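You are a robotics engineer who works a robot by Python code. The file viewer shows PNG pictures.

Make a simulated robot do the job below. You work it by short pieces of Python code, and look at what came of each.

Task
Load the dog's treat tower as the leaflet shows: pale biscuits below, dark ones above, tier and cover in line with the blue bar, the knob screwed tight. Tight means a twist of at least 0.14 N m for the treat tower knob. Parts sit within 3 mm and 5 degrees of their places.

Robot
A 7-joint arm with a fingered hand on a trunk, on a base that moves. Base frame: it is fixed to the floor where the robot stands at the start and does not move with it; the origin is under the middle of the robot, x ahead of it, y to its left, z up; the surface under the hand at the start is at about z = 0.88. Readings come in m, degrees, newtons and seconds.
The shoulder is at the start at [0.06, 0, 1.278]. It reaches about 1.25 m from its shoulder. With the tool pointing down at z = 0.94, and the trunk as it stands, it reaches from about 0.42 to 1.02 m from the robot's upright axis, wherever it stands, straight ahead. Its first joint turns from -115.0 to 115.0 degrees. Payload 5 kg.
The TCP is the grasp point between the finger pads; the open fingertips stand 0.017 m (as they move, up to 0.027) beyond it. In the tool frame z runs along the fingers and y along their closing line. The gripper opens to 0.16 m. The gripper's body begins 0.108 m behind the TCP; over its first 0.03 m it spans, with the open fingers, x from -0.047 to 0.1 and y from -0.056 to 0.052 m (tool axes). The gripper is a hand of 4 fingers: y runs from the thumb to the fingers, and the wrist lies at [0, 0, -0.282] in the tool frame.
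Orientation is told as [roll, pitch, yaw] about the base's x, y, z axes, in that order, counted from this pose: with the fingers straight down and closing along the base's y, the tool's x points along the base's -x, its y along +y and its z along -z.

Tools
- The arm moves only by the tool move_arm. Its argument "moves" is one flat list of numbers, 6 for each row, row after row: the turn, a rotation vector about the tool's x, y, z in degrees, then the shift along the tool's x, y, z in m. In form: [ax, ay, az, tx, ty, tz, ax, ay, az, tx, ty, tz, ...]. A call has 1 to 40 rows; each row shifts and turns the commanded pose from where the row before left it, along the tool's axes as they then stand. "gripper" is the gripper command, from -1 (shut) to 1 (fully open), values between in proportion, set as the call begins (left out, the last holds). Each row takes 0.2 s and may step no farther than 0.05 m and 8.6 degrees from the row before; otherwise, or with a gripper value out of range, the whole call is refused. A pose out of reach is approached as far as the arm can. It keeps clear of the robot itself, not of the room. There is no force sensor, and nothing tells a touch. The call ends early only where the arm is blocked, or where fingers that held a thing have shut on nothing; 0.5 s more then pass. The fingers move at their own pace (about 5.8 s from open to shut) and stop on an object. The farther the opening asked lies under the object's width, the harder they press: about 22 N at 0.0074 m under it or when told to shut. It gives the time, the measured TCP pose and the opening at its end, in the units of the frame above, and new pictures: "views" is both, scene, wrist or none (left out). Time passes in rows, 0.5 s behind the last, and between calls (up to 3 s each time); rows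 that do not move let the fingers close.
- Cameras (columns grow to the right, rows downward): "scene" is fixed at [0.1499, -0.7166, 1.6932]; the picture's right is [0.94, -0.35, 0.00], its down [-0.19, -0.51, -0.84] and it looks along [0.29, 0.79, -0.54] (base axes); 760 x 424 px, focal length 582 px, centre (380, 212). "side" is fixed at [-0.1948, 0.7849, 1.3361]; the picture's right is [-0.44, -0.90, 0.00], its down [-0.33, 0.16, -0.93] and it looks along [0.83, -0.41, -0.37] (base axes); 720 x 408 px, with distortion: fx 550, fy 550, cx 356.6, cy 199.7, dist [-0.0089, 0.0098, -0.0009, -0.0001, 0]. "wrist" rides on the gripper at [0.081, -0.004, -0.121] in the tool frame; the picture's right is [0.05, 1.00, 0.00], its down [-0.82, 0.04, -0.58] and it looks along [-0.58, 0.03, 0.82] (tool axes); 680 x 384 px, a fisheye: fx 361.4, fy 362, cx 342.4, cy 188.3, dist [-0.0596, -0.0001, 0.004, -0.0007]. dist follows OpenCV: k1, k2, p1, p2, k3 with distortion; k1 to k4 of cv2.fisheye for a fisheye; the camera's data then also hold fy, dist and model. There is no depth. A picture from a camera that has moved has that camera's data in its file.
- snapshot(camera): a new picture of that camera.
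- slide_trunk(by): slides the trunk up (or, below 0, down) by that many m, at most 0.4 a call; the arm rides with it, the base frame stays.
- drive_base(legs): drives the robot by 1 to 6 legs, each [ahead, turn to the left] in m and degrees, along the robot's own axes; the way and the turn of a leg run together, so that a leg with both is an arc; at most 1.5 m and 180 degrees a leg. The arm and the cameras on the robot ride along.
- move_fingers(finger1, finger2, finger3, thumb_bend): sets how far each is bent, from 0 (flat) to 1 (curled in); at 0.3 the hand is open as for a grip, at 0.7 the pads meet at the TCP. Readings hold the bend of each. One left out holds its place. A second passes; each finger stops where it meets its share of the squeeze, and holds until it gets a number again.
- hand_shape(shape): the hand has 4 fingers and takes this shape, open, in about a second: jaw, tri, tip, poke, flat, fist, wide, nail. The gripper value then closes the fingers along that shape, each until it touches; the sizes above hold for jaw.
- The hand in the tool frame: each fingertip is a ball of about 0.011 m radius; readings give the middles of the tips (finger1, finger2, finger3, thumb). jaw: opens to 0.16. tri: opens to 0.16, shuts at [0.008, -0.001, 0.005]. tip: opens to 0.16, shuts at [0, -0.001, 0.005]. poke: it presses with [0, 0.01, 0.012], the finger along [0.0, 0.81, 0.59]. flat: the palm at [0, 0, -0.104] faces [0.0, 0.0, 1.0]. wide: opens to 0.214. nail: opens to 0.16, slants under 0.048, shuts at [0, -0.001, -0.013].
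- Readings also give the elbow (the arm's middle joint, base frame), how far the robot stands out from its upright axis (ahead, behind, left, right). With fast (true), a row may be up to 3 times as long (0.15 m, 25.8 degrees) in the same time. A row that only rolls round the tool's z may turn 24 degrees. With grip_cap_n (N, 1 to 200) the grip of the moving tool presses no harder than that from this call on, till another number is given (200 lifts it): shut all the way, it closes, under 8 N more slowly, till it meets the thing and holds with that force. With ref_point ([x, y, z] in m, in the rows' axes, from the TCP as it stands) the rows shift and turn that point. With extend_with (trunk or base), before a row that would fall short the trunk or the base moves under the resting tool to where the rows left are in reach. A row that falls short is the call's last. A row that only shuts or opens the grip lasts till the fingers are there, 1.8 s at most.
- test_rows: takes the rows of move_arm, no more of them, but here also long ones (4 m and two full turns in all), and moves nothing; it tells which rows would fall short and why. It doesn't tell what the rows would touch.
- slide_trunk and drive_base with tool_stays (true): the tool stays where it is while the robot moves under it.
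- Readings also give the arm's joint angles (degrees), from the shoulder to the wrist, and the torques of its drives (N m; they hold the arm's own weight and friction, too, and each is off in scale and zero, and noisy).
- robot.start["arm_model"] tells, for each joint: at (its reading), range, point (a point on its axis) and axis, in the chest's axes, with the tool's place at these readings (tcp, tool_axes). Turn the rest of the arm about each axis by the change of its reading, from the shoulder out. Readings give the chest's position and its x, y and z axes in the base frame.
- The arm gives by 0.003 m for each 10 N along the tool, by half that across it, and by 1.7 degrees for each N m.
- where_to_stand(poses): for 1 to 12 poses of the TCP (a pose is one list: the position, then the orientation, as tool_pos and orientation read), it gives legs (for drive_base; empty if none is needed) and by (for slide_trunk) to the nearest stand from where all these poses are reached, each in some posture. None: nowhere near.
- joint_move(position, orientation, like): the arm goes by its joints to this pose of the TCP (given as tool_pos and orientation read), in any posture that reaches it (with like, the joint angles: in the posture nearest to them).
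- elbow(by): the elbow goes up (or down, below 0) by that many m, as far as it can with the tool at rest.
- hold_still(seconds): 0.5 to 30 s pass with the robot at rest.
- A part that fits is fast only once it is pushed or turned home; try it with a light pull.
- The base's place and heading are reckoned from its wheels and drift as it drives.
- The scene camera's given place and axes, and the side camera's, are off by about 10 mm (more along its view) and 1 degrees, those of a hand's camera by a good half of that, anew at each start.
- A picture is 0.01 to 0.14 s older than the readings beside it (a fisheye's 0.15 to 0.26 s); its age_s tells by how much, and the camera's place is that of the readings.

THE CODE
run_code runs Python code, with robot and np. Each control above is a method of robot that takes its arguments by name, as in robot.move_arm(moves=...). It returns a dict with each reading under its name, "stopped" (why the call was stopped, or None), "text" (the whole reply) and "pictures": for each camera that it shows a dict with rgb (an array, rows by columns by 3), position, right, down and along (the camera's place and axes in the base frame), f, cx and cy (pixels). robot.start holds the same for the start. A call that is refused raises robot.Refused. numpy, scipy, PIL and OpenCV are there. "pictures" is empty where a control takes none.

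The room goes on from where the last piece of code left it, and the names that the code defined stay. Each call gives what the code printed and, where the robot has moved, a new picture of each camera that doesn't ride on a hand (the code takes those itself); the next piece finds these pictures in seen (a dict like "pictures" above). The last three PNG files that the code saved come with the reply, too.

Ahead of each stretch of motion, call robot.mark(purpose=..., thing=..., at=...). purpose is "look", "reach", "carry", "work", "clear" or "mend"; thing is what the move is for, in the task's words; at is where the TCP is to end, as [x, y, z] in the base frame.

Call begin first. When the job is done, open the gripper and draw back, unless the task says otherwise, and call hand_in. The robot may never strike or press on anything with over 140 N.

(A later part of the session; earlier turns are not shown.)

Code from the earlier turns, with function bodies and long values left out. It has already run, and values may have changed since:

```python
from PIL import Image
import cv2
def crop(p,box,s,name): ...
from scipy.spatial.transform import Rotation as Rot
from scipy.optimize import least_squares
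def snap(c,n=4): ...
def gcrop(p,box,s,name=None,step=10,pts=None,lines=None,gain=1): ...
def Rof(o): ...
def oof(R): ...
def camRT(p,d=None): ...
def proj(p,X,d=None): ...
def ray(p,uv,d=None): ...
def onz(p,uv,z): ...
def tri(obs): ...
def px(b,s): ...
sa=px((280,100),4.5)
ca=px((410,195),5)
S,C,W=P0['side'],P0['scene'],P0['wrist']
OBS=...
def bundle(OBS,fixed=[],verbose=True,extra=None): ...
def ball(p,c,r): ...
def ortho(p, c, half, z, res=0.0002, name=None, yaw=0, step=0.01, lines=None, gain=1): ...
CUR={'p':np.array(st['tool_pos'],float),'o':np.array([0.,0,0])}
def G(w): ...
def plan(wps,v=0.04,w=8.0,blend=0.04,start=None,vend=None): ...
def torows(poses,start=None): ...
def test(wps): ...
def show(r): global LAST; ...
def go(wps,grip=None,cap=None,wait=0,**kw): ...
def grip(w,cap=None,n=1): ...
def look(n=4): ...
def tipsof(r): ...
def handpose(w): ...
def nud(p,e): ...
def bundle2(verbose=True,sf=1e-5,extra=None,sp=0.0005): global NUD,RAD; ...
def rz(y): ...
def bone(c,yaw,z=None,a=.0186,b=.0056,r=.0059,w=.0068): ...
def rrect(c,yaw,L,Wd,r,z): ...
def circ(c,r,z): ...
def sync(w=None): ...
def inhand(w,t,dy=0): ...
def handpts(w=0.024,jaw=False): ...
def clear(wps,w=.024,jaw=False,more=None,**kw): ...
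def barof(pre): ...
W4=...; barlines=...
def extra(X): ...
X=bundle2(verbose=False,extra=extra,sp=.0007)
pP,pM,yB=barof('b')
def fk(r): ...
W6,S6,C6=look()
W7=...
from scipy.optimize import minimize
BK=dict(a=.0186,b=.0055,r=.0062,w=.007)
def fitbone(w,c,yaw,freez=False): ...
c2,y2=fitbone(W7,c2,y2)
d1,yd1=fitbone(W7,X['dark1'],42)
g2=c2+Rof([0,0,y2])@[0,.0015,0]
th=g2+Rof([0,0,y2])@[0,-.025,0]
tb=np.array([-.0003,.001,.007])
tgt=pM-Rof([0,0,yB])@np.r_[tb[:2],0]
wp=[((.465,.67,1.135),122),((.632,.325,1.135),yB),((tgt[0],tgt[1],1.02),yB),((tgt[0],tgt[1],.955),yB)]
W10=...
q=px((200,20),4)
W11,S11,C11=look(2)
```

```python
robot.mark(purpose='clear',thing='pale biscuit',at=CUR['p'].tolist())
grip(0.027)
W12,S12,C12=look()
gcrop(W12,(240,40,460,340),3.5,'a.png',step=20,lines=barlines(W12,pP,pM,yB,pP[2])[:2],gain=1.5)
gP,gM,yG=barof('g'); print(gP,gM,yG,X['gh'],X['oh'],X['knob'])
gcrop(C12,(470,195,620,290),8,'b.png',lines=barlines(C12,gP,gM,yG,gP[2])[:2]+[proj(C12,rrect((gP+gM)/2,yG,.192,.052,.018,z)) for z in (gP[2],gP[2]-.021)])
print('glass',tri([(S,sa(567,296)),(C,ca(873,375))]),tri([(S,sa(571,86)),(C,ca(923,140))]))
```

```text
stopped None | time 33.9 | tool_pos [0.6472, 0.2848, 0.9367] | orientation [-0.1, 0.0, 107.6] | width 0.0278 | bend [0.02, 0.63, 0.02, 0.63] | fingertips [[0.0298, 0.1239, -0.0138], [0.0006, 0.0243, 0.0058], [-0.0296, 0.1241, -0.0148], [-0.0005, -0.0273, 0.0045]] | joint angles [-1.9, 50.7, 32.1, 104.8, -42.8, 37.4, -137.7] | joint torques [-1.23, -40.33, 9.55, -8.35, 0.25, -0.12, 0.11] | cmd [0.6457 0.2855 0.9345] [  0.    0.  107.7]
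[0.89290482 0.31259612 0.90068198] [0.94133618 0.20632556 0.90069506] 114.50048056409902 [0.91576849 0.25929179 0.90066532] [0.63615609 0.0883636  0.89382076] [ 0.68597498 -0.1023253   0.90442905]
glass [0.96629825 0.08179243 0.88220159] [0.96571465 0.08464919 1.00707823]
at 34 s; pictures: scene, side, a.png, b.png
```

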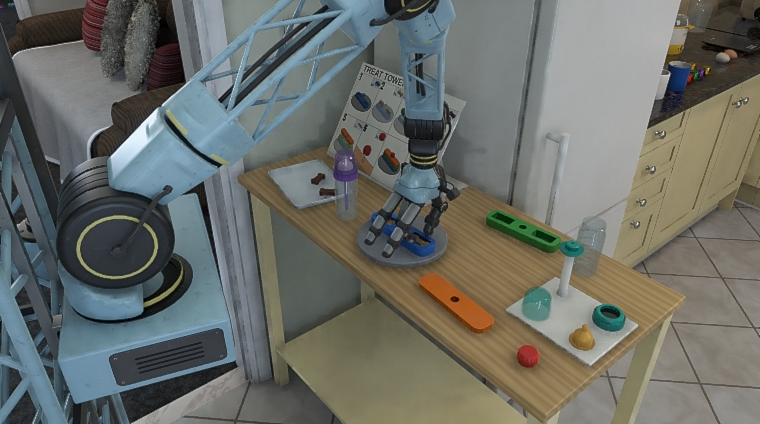

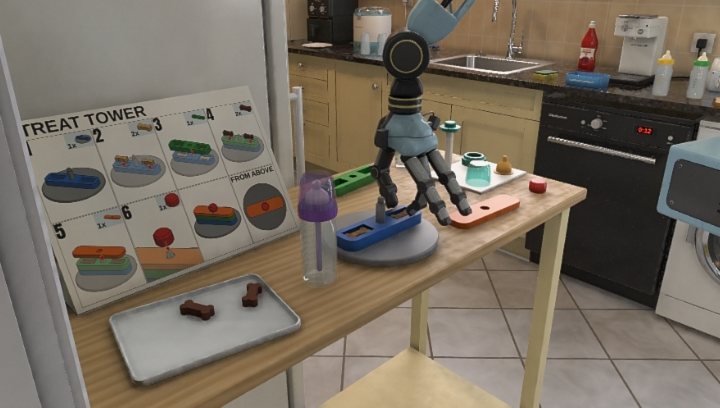

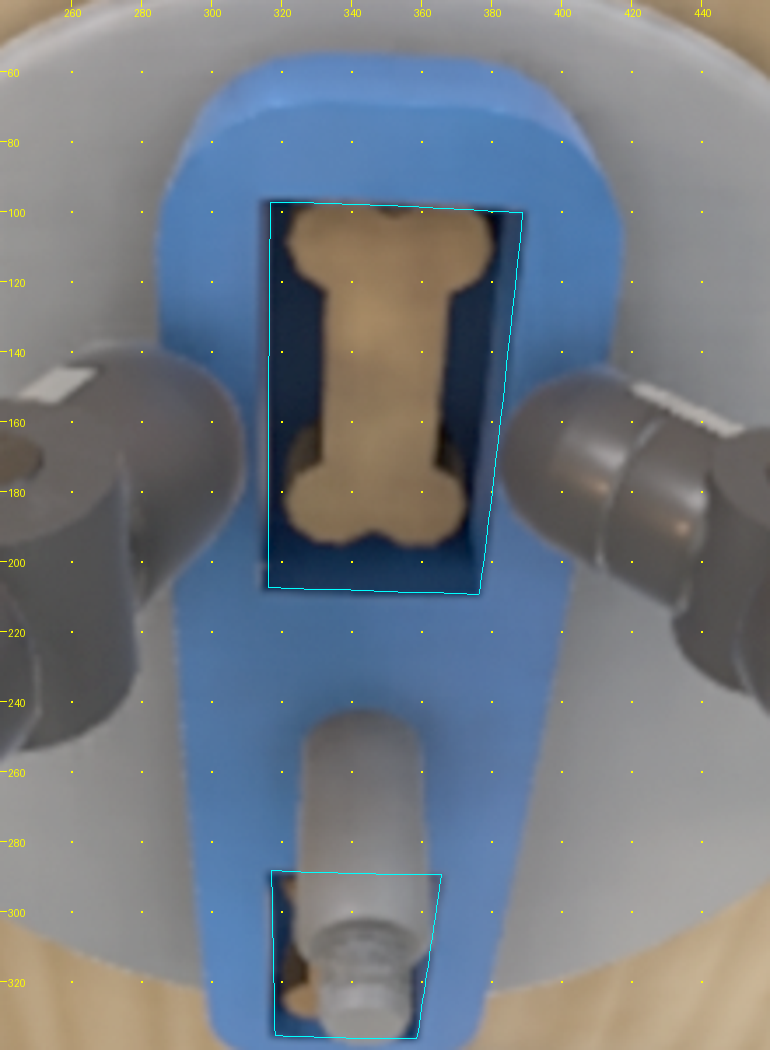

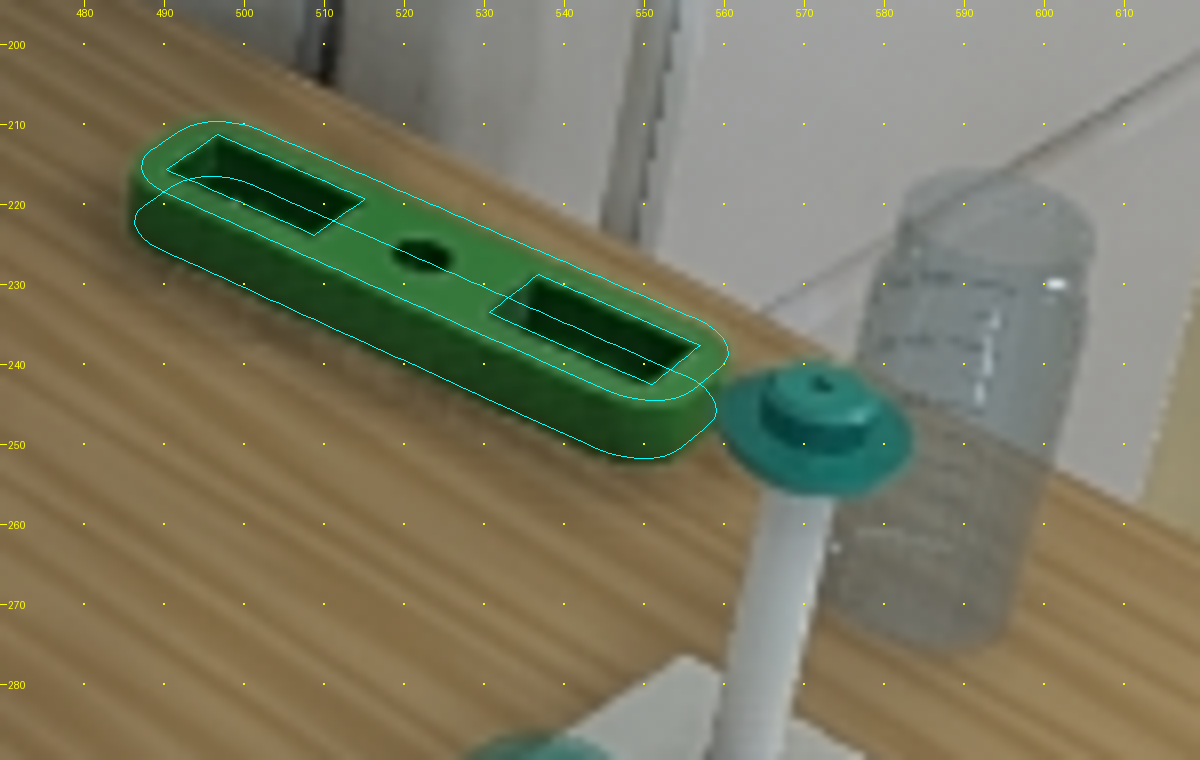

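```python
hd=tri([(S,(295.5,88)),(C,(564.5,135))]); print('fridge handle',hd)
gc=(gP+gM+2*X['gh'])/4
assert np.linalg.norm((hd-gc)[:2])>.2
robot.mark(purpose='clear',thing='pale biscuit',at=[.66,.28,1.01])
go([((.6457,.2855,.98),yB),((.66,.28,1.01),yB)],v=.03,blend=.03)
robot.mark(purpose='reach',thing='green tier',at=[gc[0],gc[1],.901])
show(robot.hand_shape(shape='jaw'))
wp=[((gc[0],gc[1],1.01),yG),((gc[0],gc[1],.945),yG)]
go(wp,blend=.06,v=.028,grip=.078)
W13,S13,C13=look(); print(handpose(W13)[1],fk(LAST))
def tierlines(p,c,y,z,pock=True,rh=.0085):
    d=rz(y)@[.058,0,0]; c=np.r_[c[:2],z]
    L=[rrect(c,y,.195,.053,.018,z),circ(c,rh,z)]+([rrect(c+d,y,.0555,.0295,.0001,z),rrect(c-d,y,.0555,.0295,.0001,z)] if pock else [])
    return [proj(p,l) for l in L]
gcrop(W13,(180,0,520,340),3.3,'a.png',step=20,lines=tierlines(W13,gc,yG,gc[2]),gain=1.3)
```

```text
fridge handle [1.0635133  0.33940645 1.08868195]
Traceback (most recent call last):
  File "code24", line 4, in <module>
    assert np.linalg.norm((hd-gc)[:2])>.2
           ^^^^^^^^^^^^^^^^^^^^^^^^^^^^^^
AssertionError
at 34 s; pictures: none, as the robot has not moved
```

```python
robot.mark(purpose='clear',thing='pale biscuit',at=[.66,.28,1.01])
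go([((.6457,.2855,.98),yB),((.66,.28,1.01),yB)],v=.03,blend=.03)
robot.mark(purpose='reach',thing='green tier',at=[gc[0],gc[1],.901])
show(robot.hand_shape(shape='jaw'))
wp=[((gc[0],gc[1],1.01),yG),((gc[0],gc[1],.945),yG)]
go(wp,blend=.06,v=.026,grip=.076)
W13,S13,C13=look(); print(handpose(W13)[1],fk(LAST))
def tierlines(p,c,y,z,pock=True,rh=.0085):
    d=rz(y)@[.058,0,0]; c=np.r_[c[:2],z]
    L=[rrect(c,y,.195,.053,.018,z),circ(c,rh,z)]+([rrect(c+d,y,.0555,.0295,.0001,z),rrect(c-d,y,.0555,.0295,.0001,z)] if pock else [])
    return [proj(p,l) for l in L]
gcrop(W13,(180,0,520,340),3.3,'a.png',step=20,lines=tierlines(W13,gc,yG,gc[2]),gain=1.3)
```

```text
stopped None | time 35.4 | tool_pos [0.6605, 0.2779, 1.0132] | orientation [-0.1, 0.0, 107.6] | width 0.0272 | bend [0.02, 0.63, 0.02, 0.63] | fingertips [[0.0295, 0.1241, -0.015], [0.0006, 0.0243, 0.0058], [-0.0296, 0.1241, -0.0148], [-0.0004, -0.026, 0.004]] | joint angles [2.2, 45.6, 37.0, 103.6, -38.3, 44.1, -142.4] | joint torques [-0.97, -38.2, 9.92, -10.49, 0.25, 0.06, 0.09] | cmd [0.66 0.28 1.01] [  0.    0.  107.7]
stopped None | time 36.3 | tool_pos [0.6608, 0.2777, 1.0133] | orientation [-0.1, 0.0, 107.6] | width 0.1601 | bend [0.29, 0.32, 0.29, 0.31] | fingertips [[0.0296, 0.0924, 0.0062], [0.0003, 0.0874, 0.0079], [-0.0304, 0.0925, 0.0059], [0.0, -0.0893, 0.006]] | joint angles [2.2, 45.6, 37.0, 103.6, -38.3, 44.1, -142.4] | joint torques [-1.15, -39.1, 9.67, -9.88, 0.29, -0.17, 0.13] | cmd [0.66 0.28 1.01] [  0.    0.  107.7]
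stopped None | time 39.5 | tool_pos [0.9201, 0.2586, 0.947] | orientation [0.0, 0.2, 114.9] | width 0.076 | bend [0.51, 0.51, 0.51, 0.51] | fingertips [[0.0298, 0.0478, 0.0064], [0.0003, 0.0489, 0.0065], [-0.0293, 0.0481, 0.0069], [0.0004, -0.0512, 0.0044]] | joint angles [-1.9, 72.4, 36.7, 52.9, -39.3, 64.8, -170.9] | joint torques [-0.96, -53.82, 10.33, -12.17, 0.17, -0.21, 0.11] | cmd [0.9164 0.2594 0.945 ] [  0.    0.  114.5]
[0.91778882 0.25831298 0.94523797] [0.91892584 0.25799597 0.94733316]
at 40 s; pictures: scene, side, a.png
```

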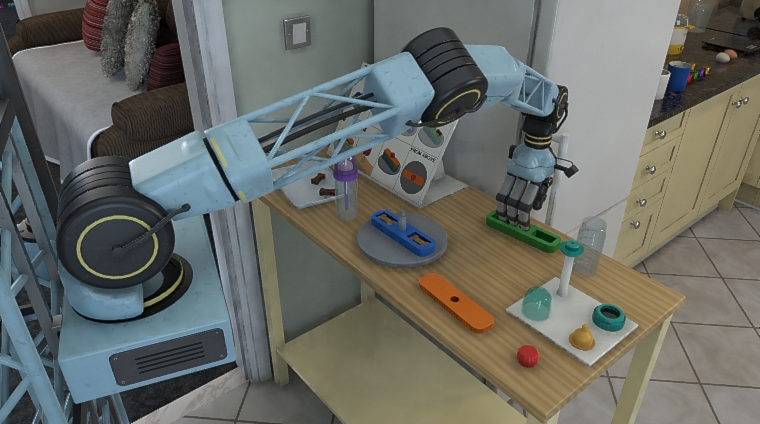

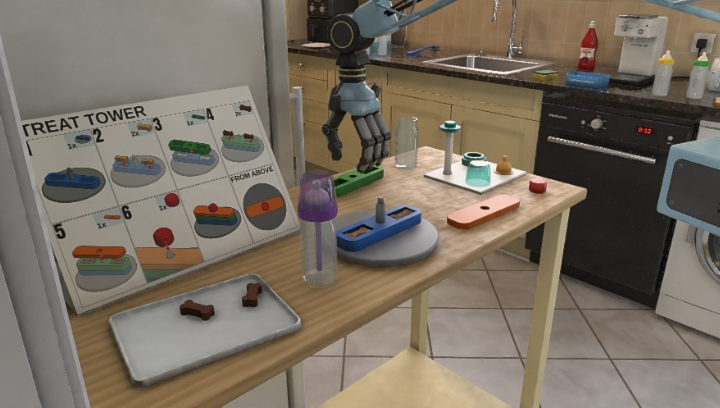

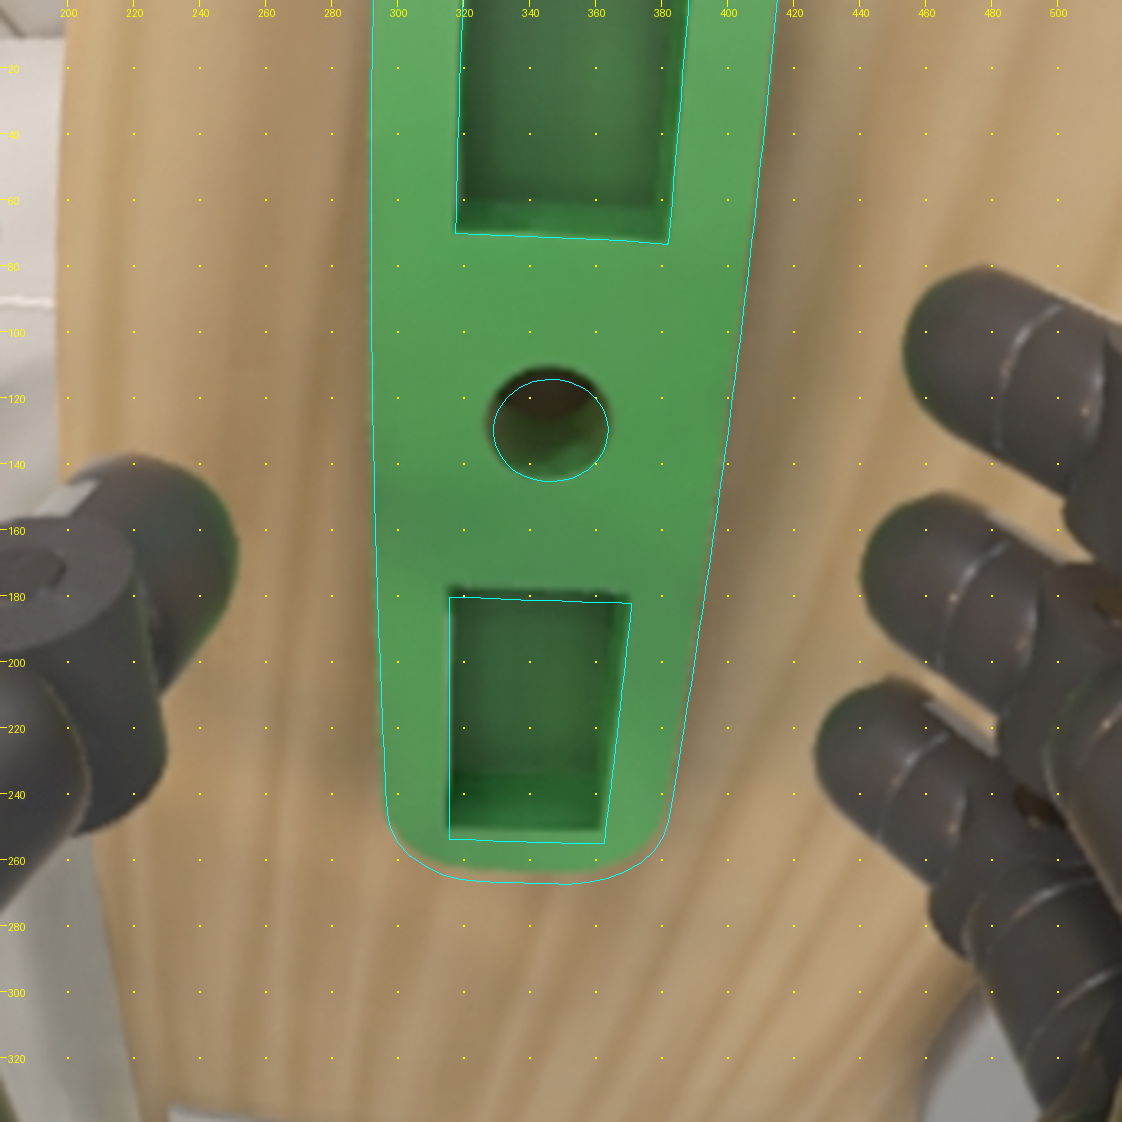

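```python
PL,PW=.0278,.0147
def fitpts(w,model,uv,c,y,tilt=False):
    model=np.array([np.r_[m,0][:3] for m in model],float)
    def f(x):
        R=rz(x[3])@(Rot.from_euler('xy',x[4:6],degrees=True).as_matrix() if tilt else np.eye(3))
        return (proj(w,x[:3]+model@R.T)-np.array(uv)).ravel()
    s=least_squares(f,np.r_[c,y,[0,0] if tilt else []],x_scale='jac'); print('fit',s.x.round(4),'res',np.abs(s.fun).max().round(2)); return s.x
def best(w):
    # hand pose: mean of the three readings; gives a picture record with that pose
    R,t=handpose(w); t2=(t+np.array(w['r']['tool_pos'])+fk(w['r']))/3+[0,0,-.0005]
    R2=Rot.from_matrix([R,Rof(w['r']['orientation'])]).mean().as_matrix()
    return nud(w,np.r_[Rot.from_matrix(R2@R.T).as_rotvec(),t2-t])
q=px((180,0),3.3)
# model axes: x along the bar (to +y of the room), y = left of it (towards the robot)
TM=[(-.058+PL,-PW),(-.058+PL,PW),(.058-PL,-PW),(.058-PL,PW),(.058+PL,-PW),(.058+PL,PW),(0,0)]
w=best(W13)
x=fitpts(w,TM,[q(*a) for a in [(455,232),(668,241),(446,585),(630,592),(446,828),(601,831),(549,424)]],gc,yG)
sync(w); gc=x[:3]; yG=x[3]-(oof(handpose(w)[0])[2]-CUR['o'][2])
wp=[((gc[0]-.001,gc[1],gc[2]-.0035),yG)]
test(wp)
```

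```text
fit [  0.9176   0.2599   0.898  114.2254] res 0.98
sync d [ 2.5 -1.1  1. ] [0.09 0.27 0.37]
every row is in reach
fingertips at the last pose, as now bent (base frame): [[0.884, 0.213, 0.889], [0.871, 0.241, 0.89], [0.859, 0.268, 0.889], [0.962, 0.281, 0.892]]
at 40 s; pictures: scene, side
```

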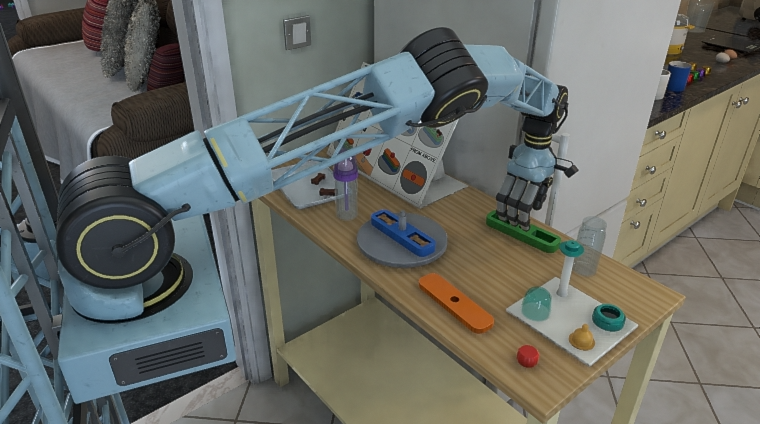

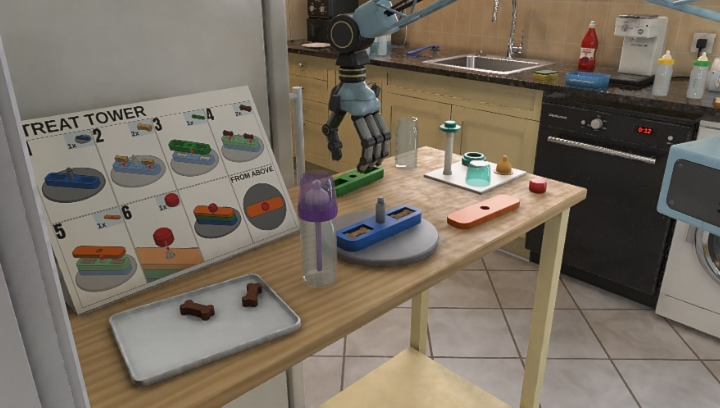

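```python
go([((gc[0]-.001,gc[1],.8985),yG)],v=.02,grip=.068)
grip(0,cap=15)
W14,S14,C14=look(); print(handpose(W14)[1],fk(LAST))
gcrop(W14,(180,0,520,340),3.3,'a.png',step=20,lines=tierlines(best(W14),gc,yG,gc[2]),gain=1.3)
gcrop(S14,(310,110,420,210),9,'b.png',gain=1.3)
```

```text
stopped None | time 40.8 | tool_pos [0.9157, 0.2592, 0.8987] | orientation [0.0, 0.2, 114.3] | width 0.0666 | bend [0.53, 0.53, 0.53, 0.53] | fingertips [[0.0301, 0.0442, 0.0073], [-0.0002, 0.044, 0.0055], [-0.0295, 0.0443, 0.0073], [0.0002, -0.0457, 0.0038]] | joint angles [-2.5, 75.5, 35.6, 52.4, -39.8, 62.0, -170.2] | joint torques [-0.51, -53.7, 9.91, -11.71, 0.18, -0.17, 0.15] | cmd [0.9166 0.2599 0.8985] [  0.    0.  113.9]
stopped None | time 42.5 | tool_pos [0.9158, 0.2591, 0.8985] | orientation [0.0, 0.2, 114.3] | width 0.049 | bend [0.58, 0.58, 0.58, 0.57] | fingertips [[0.03, 0.0348, 0.0062], [-0.0001, 0.035, 0.0064], [-0.03, 0.0351, 0.0058], [-0.0003, -0.0372, 0.0039]] | joint angles [-2.5, 75.5, 35.6, 52.4, -39.9, 62.0, -170.2] | joint torques [-1.02, -54.2, 9.88, -12.1, 0.32, -0.2, 0.13] | cmd [0.9166 0.2599 0.8985] [  0.    0.  113.9]
[0.91602163 0.26056876 0.89863892] [0.91593522 0.259674   0.89917991]
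at 42 s; pictures: scene, side, a.png, b.png
```

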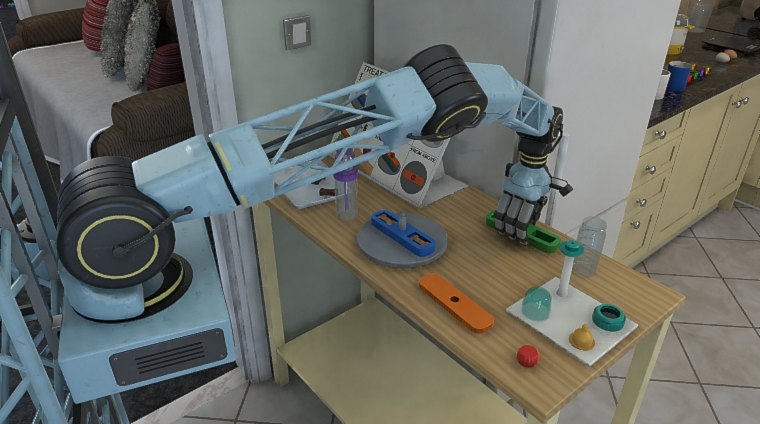

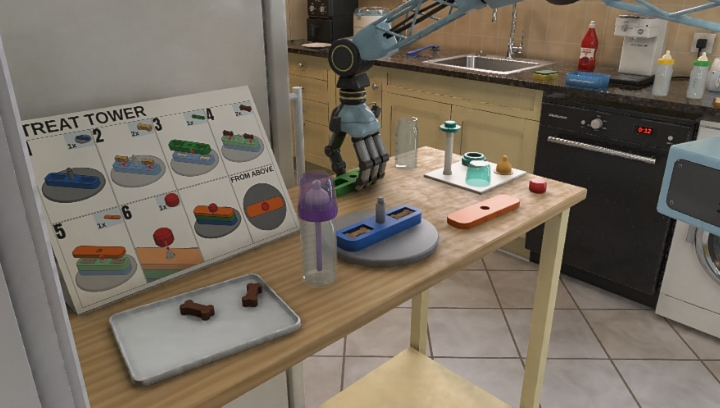

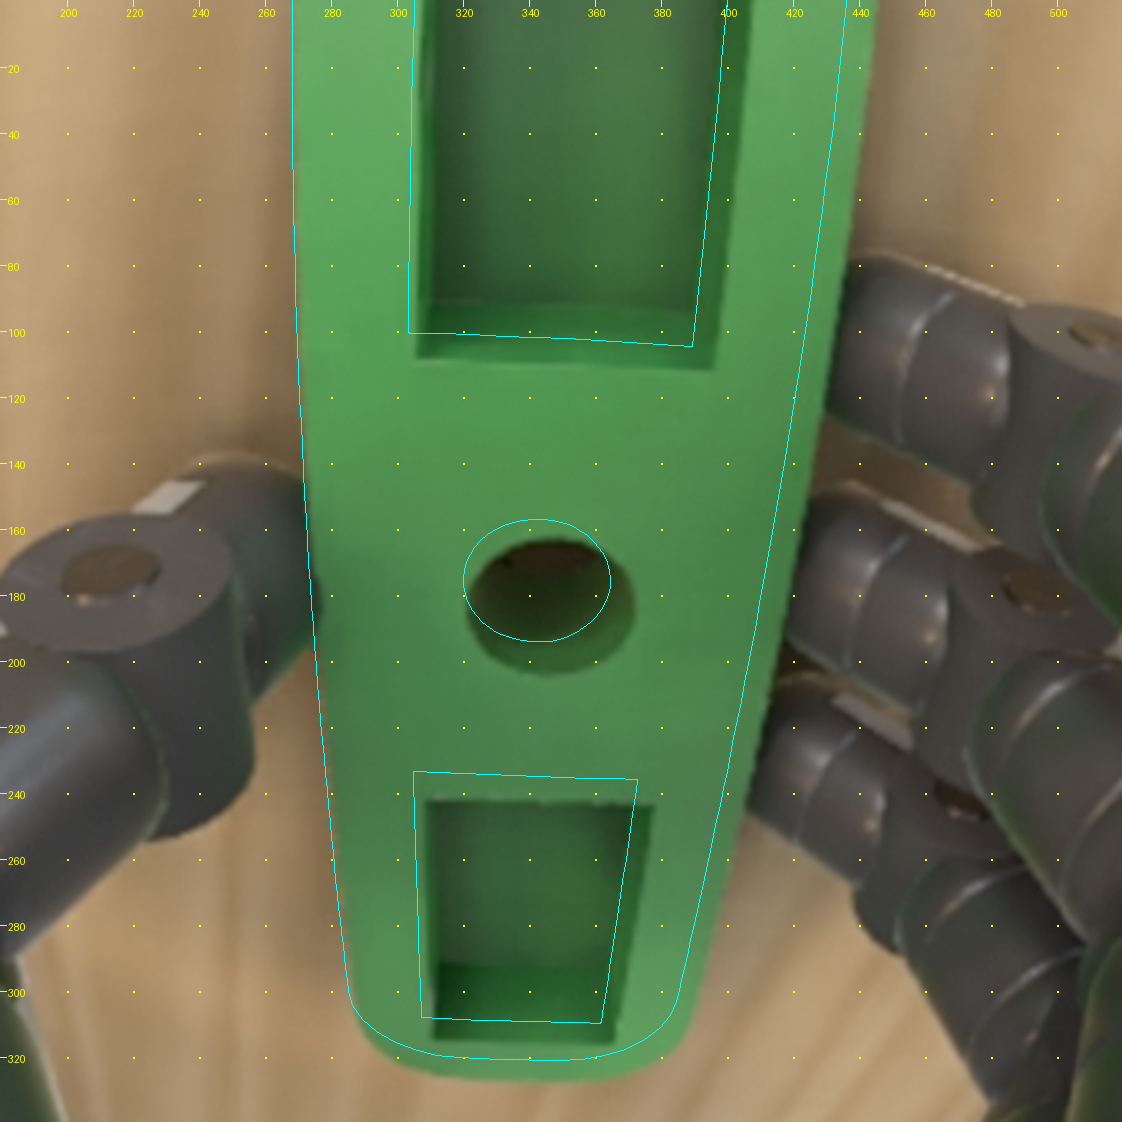

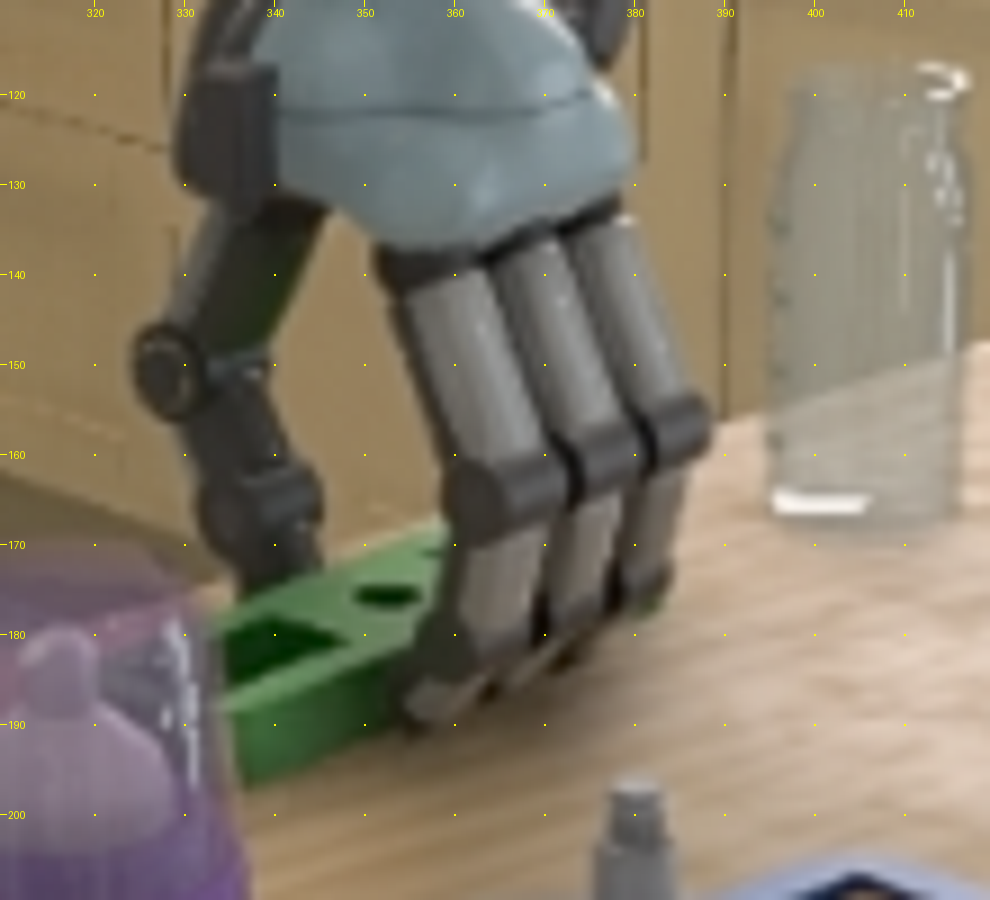

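```python
w=best(W14)
uvT=[q(*a) for a in [(414,358),(714,371),(424,799),(655,804),(432,1041),(613,1044),(551,610)]]
x=fitpts(w,TM,uvT,gc,yG); fitpts(w,TM,uvT,gc,yG,True)
R,t=handpose(w); tg=R.T@(x[:3]-t); dyG=x[3]-oof(R)[2]; print(tg,dyG)
post=X['post'].copy()
sync(w)
yH=yB-dyG
tgt=post-Rof([0,0,yH])@np.r_[tg[:2],0]
robot.mark(purpose='carry',thing='green tier',at=[tgt[0],tgt[1],.937])
wp=[((CUR['p'][0],CUR['p'][1],1.02),yG),((tgt[0],tgt[1],1.02),yH),((tgt[0],tgt[1],.993),yH)]
clear(wp,w=.05,jaw=True)
go(wp,blend=.06,v=.03)
W15,S15,C15=look(); w=best(W15); print(handpose(w)[1])
cg,yg=inhand(w,tg,dyG); print(cg,yg,post)
gcrop(W15,(100,0,600,384),2.8,'a.png',step=20,lines=tierlines(w,cg,yg,cg[2])+[proj(w,circ(post,.11,.8955))],gain=1.3)
gcrop(S15,(320,160,445,270),9,'b.png',gain=1.3,lines=tierlines(S15,cg,yg,cg[2]))
ims=[]
for ww,box in [(nud(W4,NUD[id(W4)]),(310,0,390,120)),(best(W12),(305,230,385,350)),(best(W6),(320,0,400,120))]:
    ims.append(np.array(gcrop(ww,box,6,lines=[proj(ww,circ(post,r,z)) for r,z in [(.006,.9655),(.0085,.9535),(.0085,.9172)]])))
Image.fromarray(np.hstack(ims)).save('c.png')
```

```text
fit [  0.9159   0.26     0.9022 114.1666] res 1.49
fit [  0.9163   0.2592   0.9039 114.1819  -0.3873   1.0312] res 0.65
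[-1.74411808e-04 -5.61717533e-05 -3.92347208e-03] -0.15340836893275878
sync d [-0.7 -0.1 -0.2] [0.05 0.23 0.47]
13 rows {'glass': (0.024, [0.916, 0.26, 0.904, 113.853])}
stopped None | time 46.3 | tool_pos [0.6255, 0.3402, 0.9948] | orientation [0.0, 0.2, 107.9] | width 0.0491 | bend [0.58, 0.58, 0.58, 0.57] | fingertips [[0.03, 0.0348, 0.0062], [-0.0001, 0.035, 0.0064], [-0.03, 0.0341, 0.0066], [-0.0003, -0.0372, 0.0039]] | joint angles [-4.9, 46.8, 35.7, 103.8, -39.2, 42.6, -135.7] | joint torques [-1.23, -39.86, 10.83, -10.52, 0.23, -0.04, 0.13] | cmd [0.6273 0.3408 0.993 ] [  0.    0.  107.8]
[0.62591061 0.34046066 0.99418447]
[0.62590995 0.34065901 0.99810721] 107.75850329278022 [0.62730095 0.34096312 0.96547577]
at 46 s; pictures: scene, side, a.png, b.png, c.png
```

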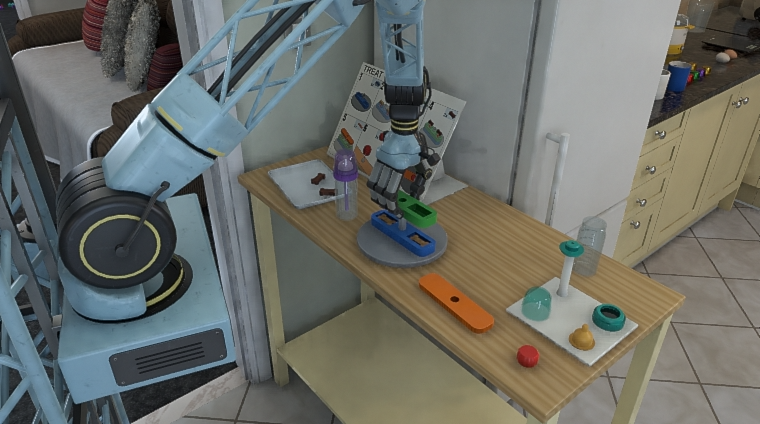

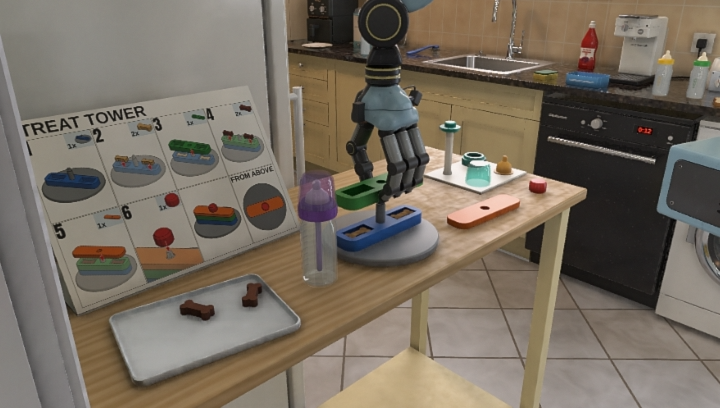

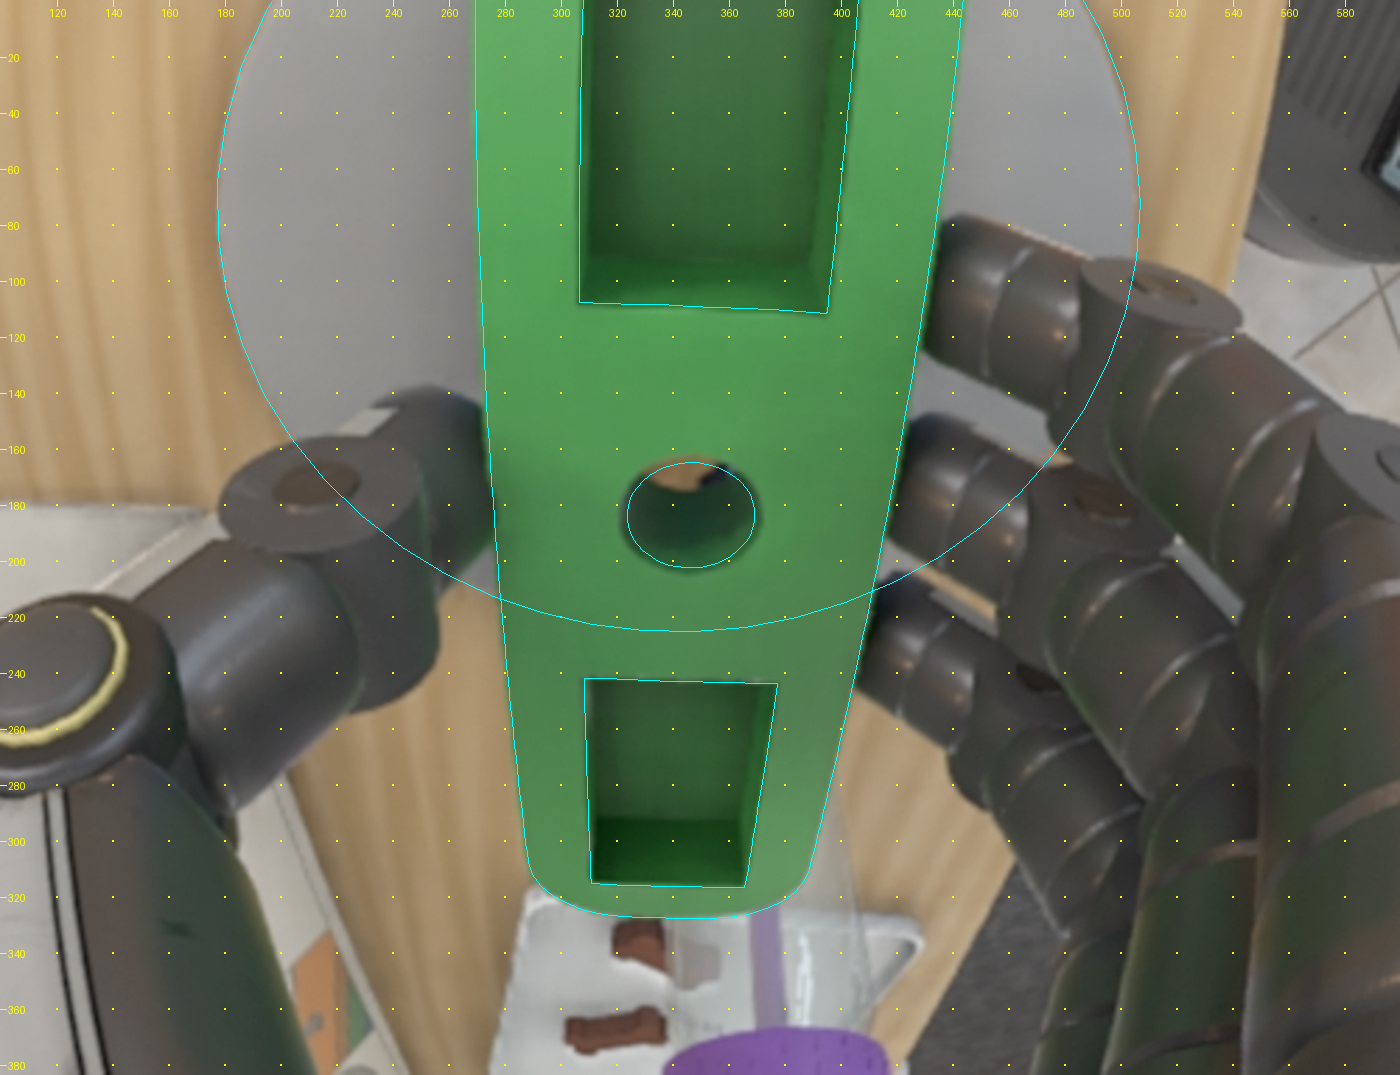

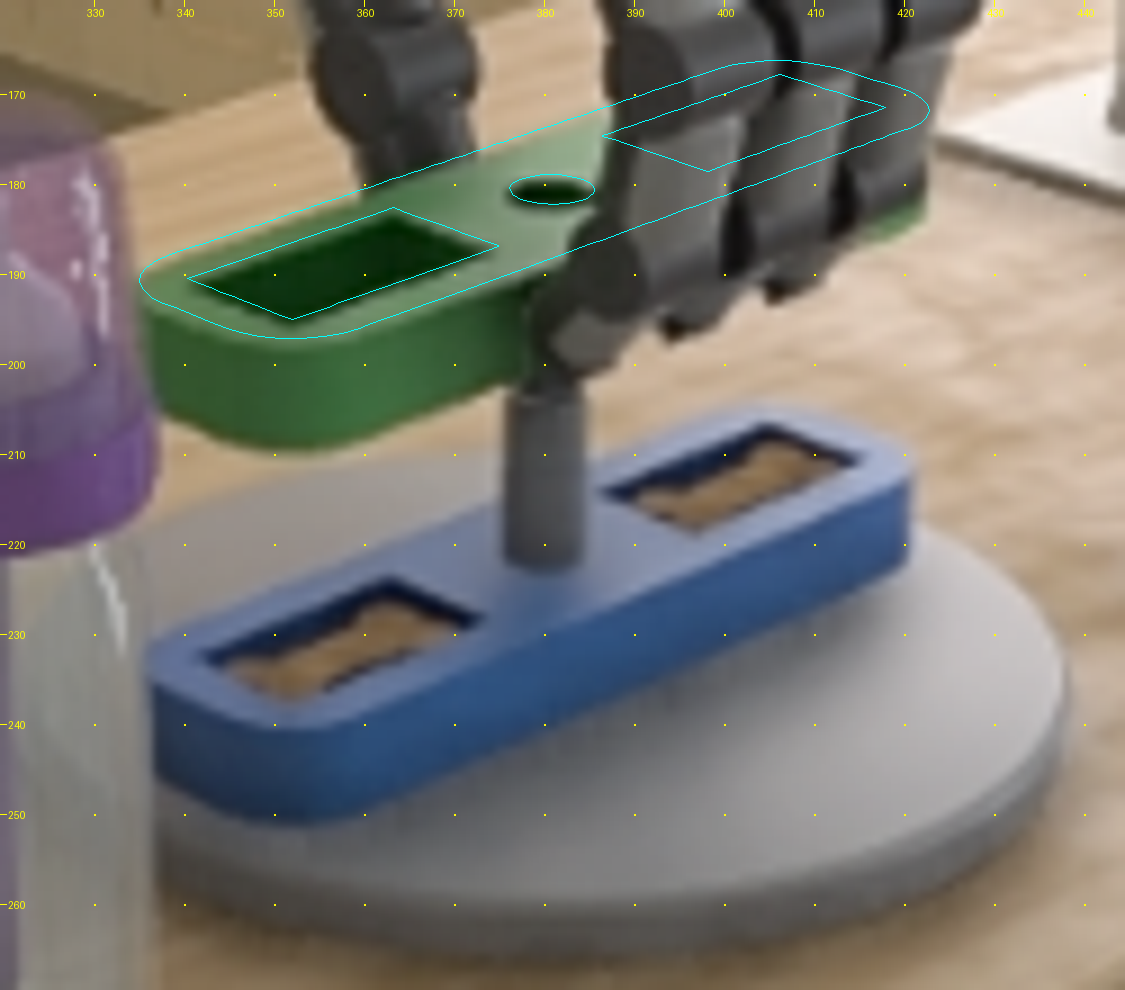

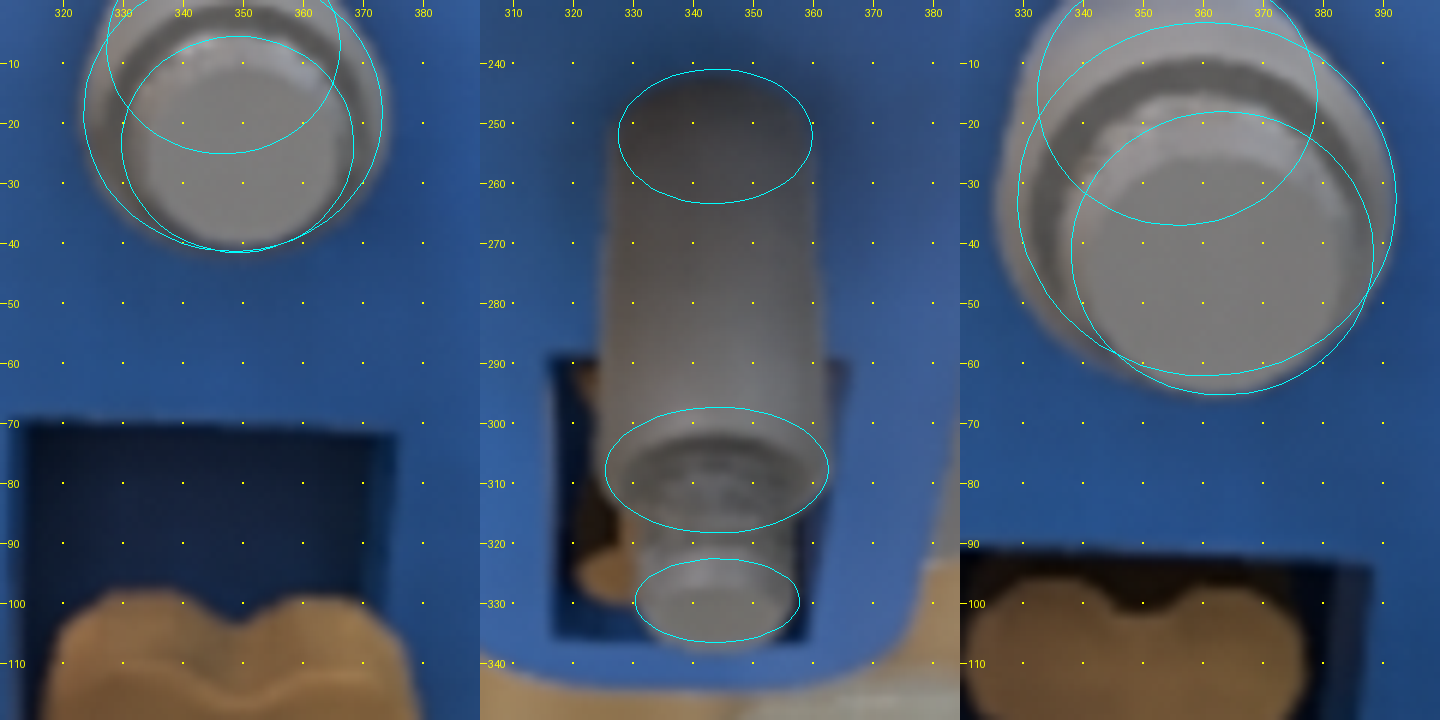

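```python
sync(w)
go([((tgt[0]-.0001,tgt[1]+.0002,.9765),yH)],v=.012)
W16,S16,C16=look(); w=best(W16); print(handpose(w)[1])
cg,yg=inhand(w,tg,dyG); print(cg,yg,post)
from scipy.ndimage import map_coordinates, gaussian_filter
def fitdisc(w,c,r=.1095,z=.8955,free=False):
    a=w['rgb'].astype(float); m=gaussian_filter((a[...,0]-a[...,2])/(a[...,0]+a[...,2]+1),.7); br=a.mean(2); U=[]
    for t in np.linspace(0,2*np.pi,180,endpoint=False):
        rr=np.linspace(r-.007,r+.007,57); uv=proj(w,np.c_[c[0]+rr*np.cos(t),c[1]+rr*np.sin(t),np.full(57,z)])
        if uv.min()<1 or uv[:,0].max()>678 or uv[:,1].max()>382: continue
        s=map_coordinates(m,uv.T[::-1],order=1); b=map_coordinates(br,uv.T[::-1],order=1); g=map_coordinates(a[...,1]-a[...,0],uv.T[::-1],order=1)
        if abs(s[:10]).max()<.06 and s[-10:].min()>.17 and b.min()>75 and g.max()<12:
            h=(s[:10].mean()+s[-10:].mean())/2; U.append(uv[np.argmax(s>h)])
    Y=onz(w,U,z)[:,:2]
    s=least_squares(lambda x:np.linalg.norm(Y-x[:2],axis=1)-x[2],[c[0],c[1],r],loss='soft_l1',f_scale=.0004); print('disc',len(U),s.x.round(4),s.fun.std().round(5)); return s.x
for ww in [best(W4),best(W6),best(W10),best(W15),w]: fitdisc(ww,post)
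gcrop(W16,(280,120,420,240),6,'a.png',step=20,lines=[proj(w,circ(post,.006,.9655))],gain=1.8)
gcrop(S16,(320,160,445,270),9,'b.png',gain=1.3,lines=[proj(S16,circ(post,.0095,cg[2]))])
```

```text
sync d [-1.4 -0.3  1.2] [0.06 0.21 0.11]
stopped None | time 47.3 | tool_pos [0.6267, 0.342, 0.9767] | orientation [0.0, 0.2, 107.9] | width 0.0491 | bend [0.58, 0.58, 0.58, 0.57] | fingertips [[0.03, 0.0348, 0.0062], [-0.0001, 0.035, 0.0064], [-0.03, 0.0341, 0.0066], [-0.0003, -0.0372, 0.0039]] | joint angles [-5.7, 48.3, 34.7, 103.5, -40.2, 41.4, -135.0] | joint torques [-0.53, -40.51, 10.16, -9.73, 0.27, -0.2, 0.14] | cmd [0.6272 0.341  0.9765] [  0.    0.  107.8]
[0.62673849 0.34228991 0.97624198]
[0.62673913 0.34249196 0.98016453] 107.70481367036155 [0.62730095 0.34096312 0.96547577]
disc 60 [0.6271 0.3404 0.1076] 0.00012
disc 56 [0.628  0.3414 0.1088] 0.00013
disc 87 [0.6294 0.3362 0.1058] 0.00022
disc 48 [0.6279 0.3411 0.1096] 0.00014
disc 47 [0.6278 0.3413 0.1086] 0.00013
at 47 s; pictures: scene, side, a.png, b.png
```

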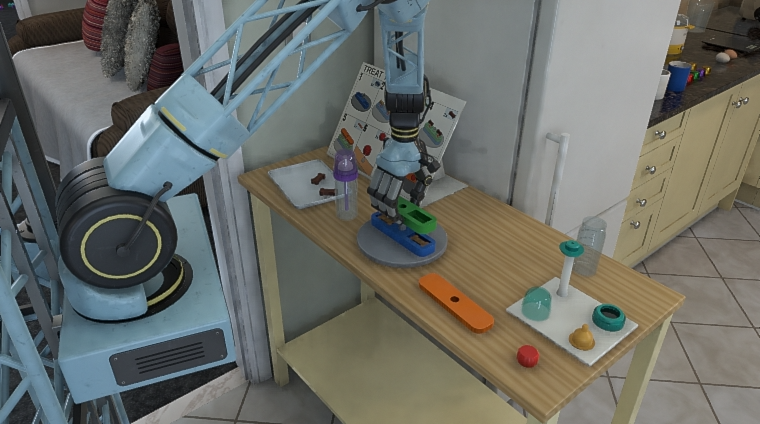

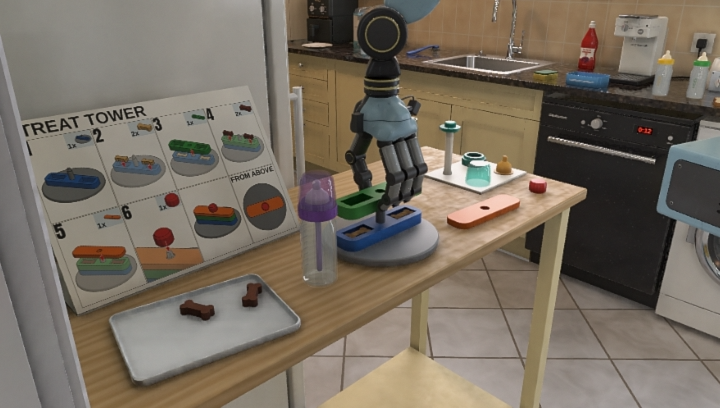

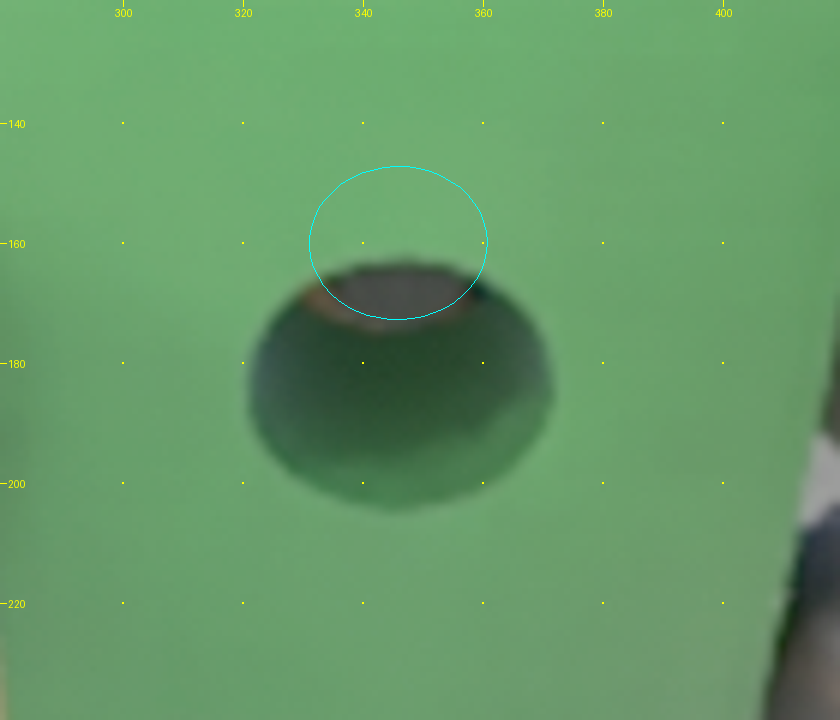

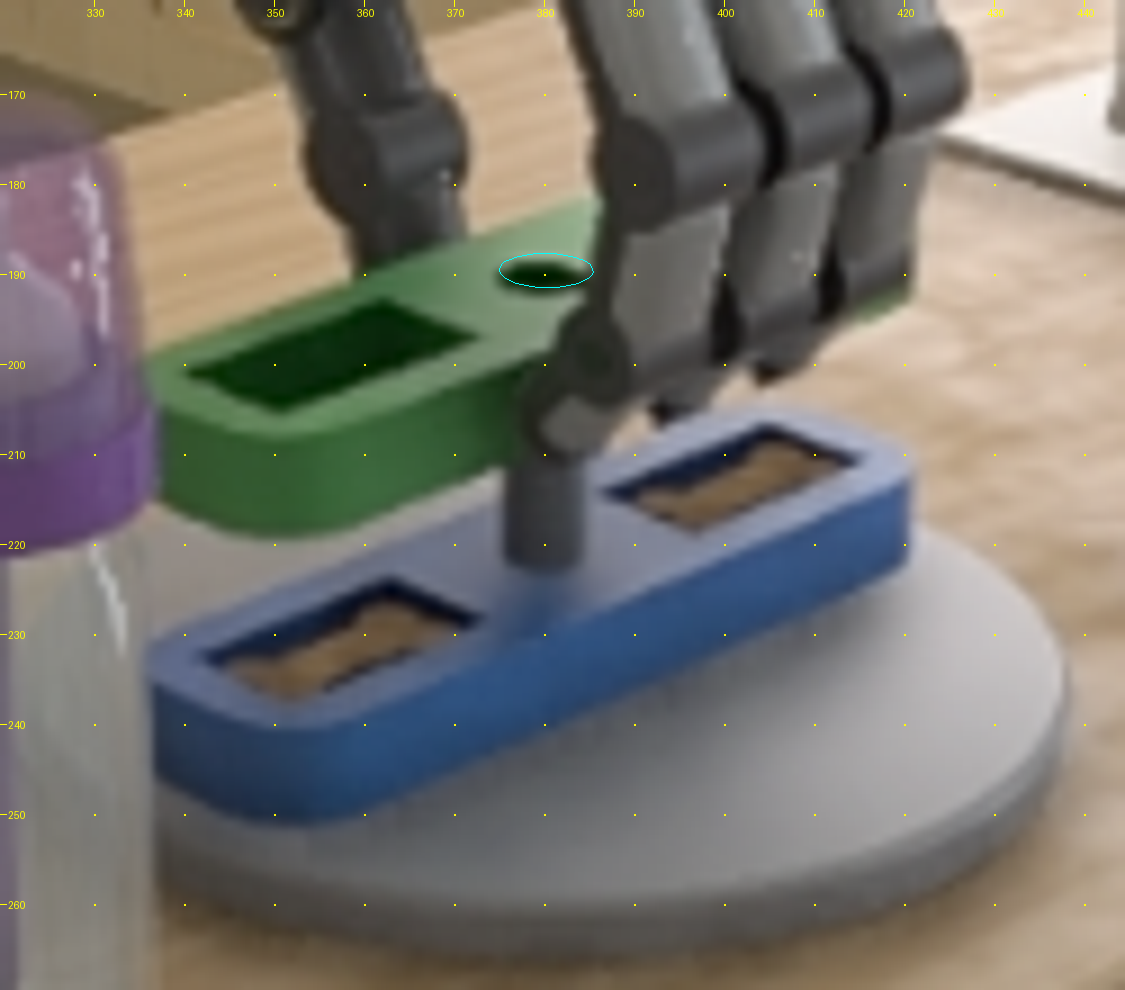

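```python
p0=CUR['p']+[.0007,-.001,0]
go([((p0[0],p0[1],.9745),yH),((p0[0],p0[1],.962),yH)],v=.006,blend=.001)
W17,S17,C17=look(2); w=best(W17); print(handpose(w)[1]); fitdisc(w,post)
cg,yg=inhand(w,tg,dyG)
gcrop(W17,(240,80,460,340),4,'a.png',step=20,lines=tierlines(w,cg,yg,cg[2],rh=.0095),gain=1.5)
```

```text
stopped None | time 48.6 | tool_pos [0.6286, 0.3405, 0.9629] | orientation [0.0, 0.2, 107.9] | width 0.0491 | bend [0.58, 0.58, 0.58, 0.57] | fingertips [[0.03, 0.0348, 0.0062], [-0.0001, 0.035, 0.0064], [-0.03, 0.0341, 0.0066], [-0.0003, -0.0372, 0.0039]] | joint angles [-6.0, 49.4, 33.8, 103.4, -41.1, 40.4, -134.6] | joint torques [1.18, -40.82, 9.1, -10.1, -0.19, -0.01, 0.09] | cmd [0.6279 0.34   0.962 ] [  0.    0.  107.8]
[0.6284467  0.33979628 0.96170423]
disc 43 [0.6285 0.339  0.1079] 0.00013
at 49 s; pictures: scene, side, a.png
```

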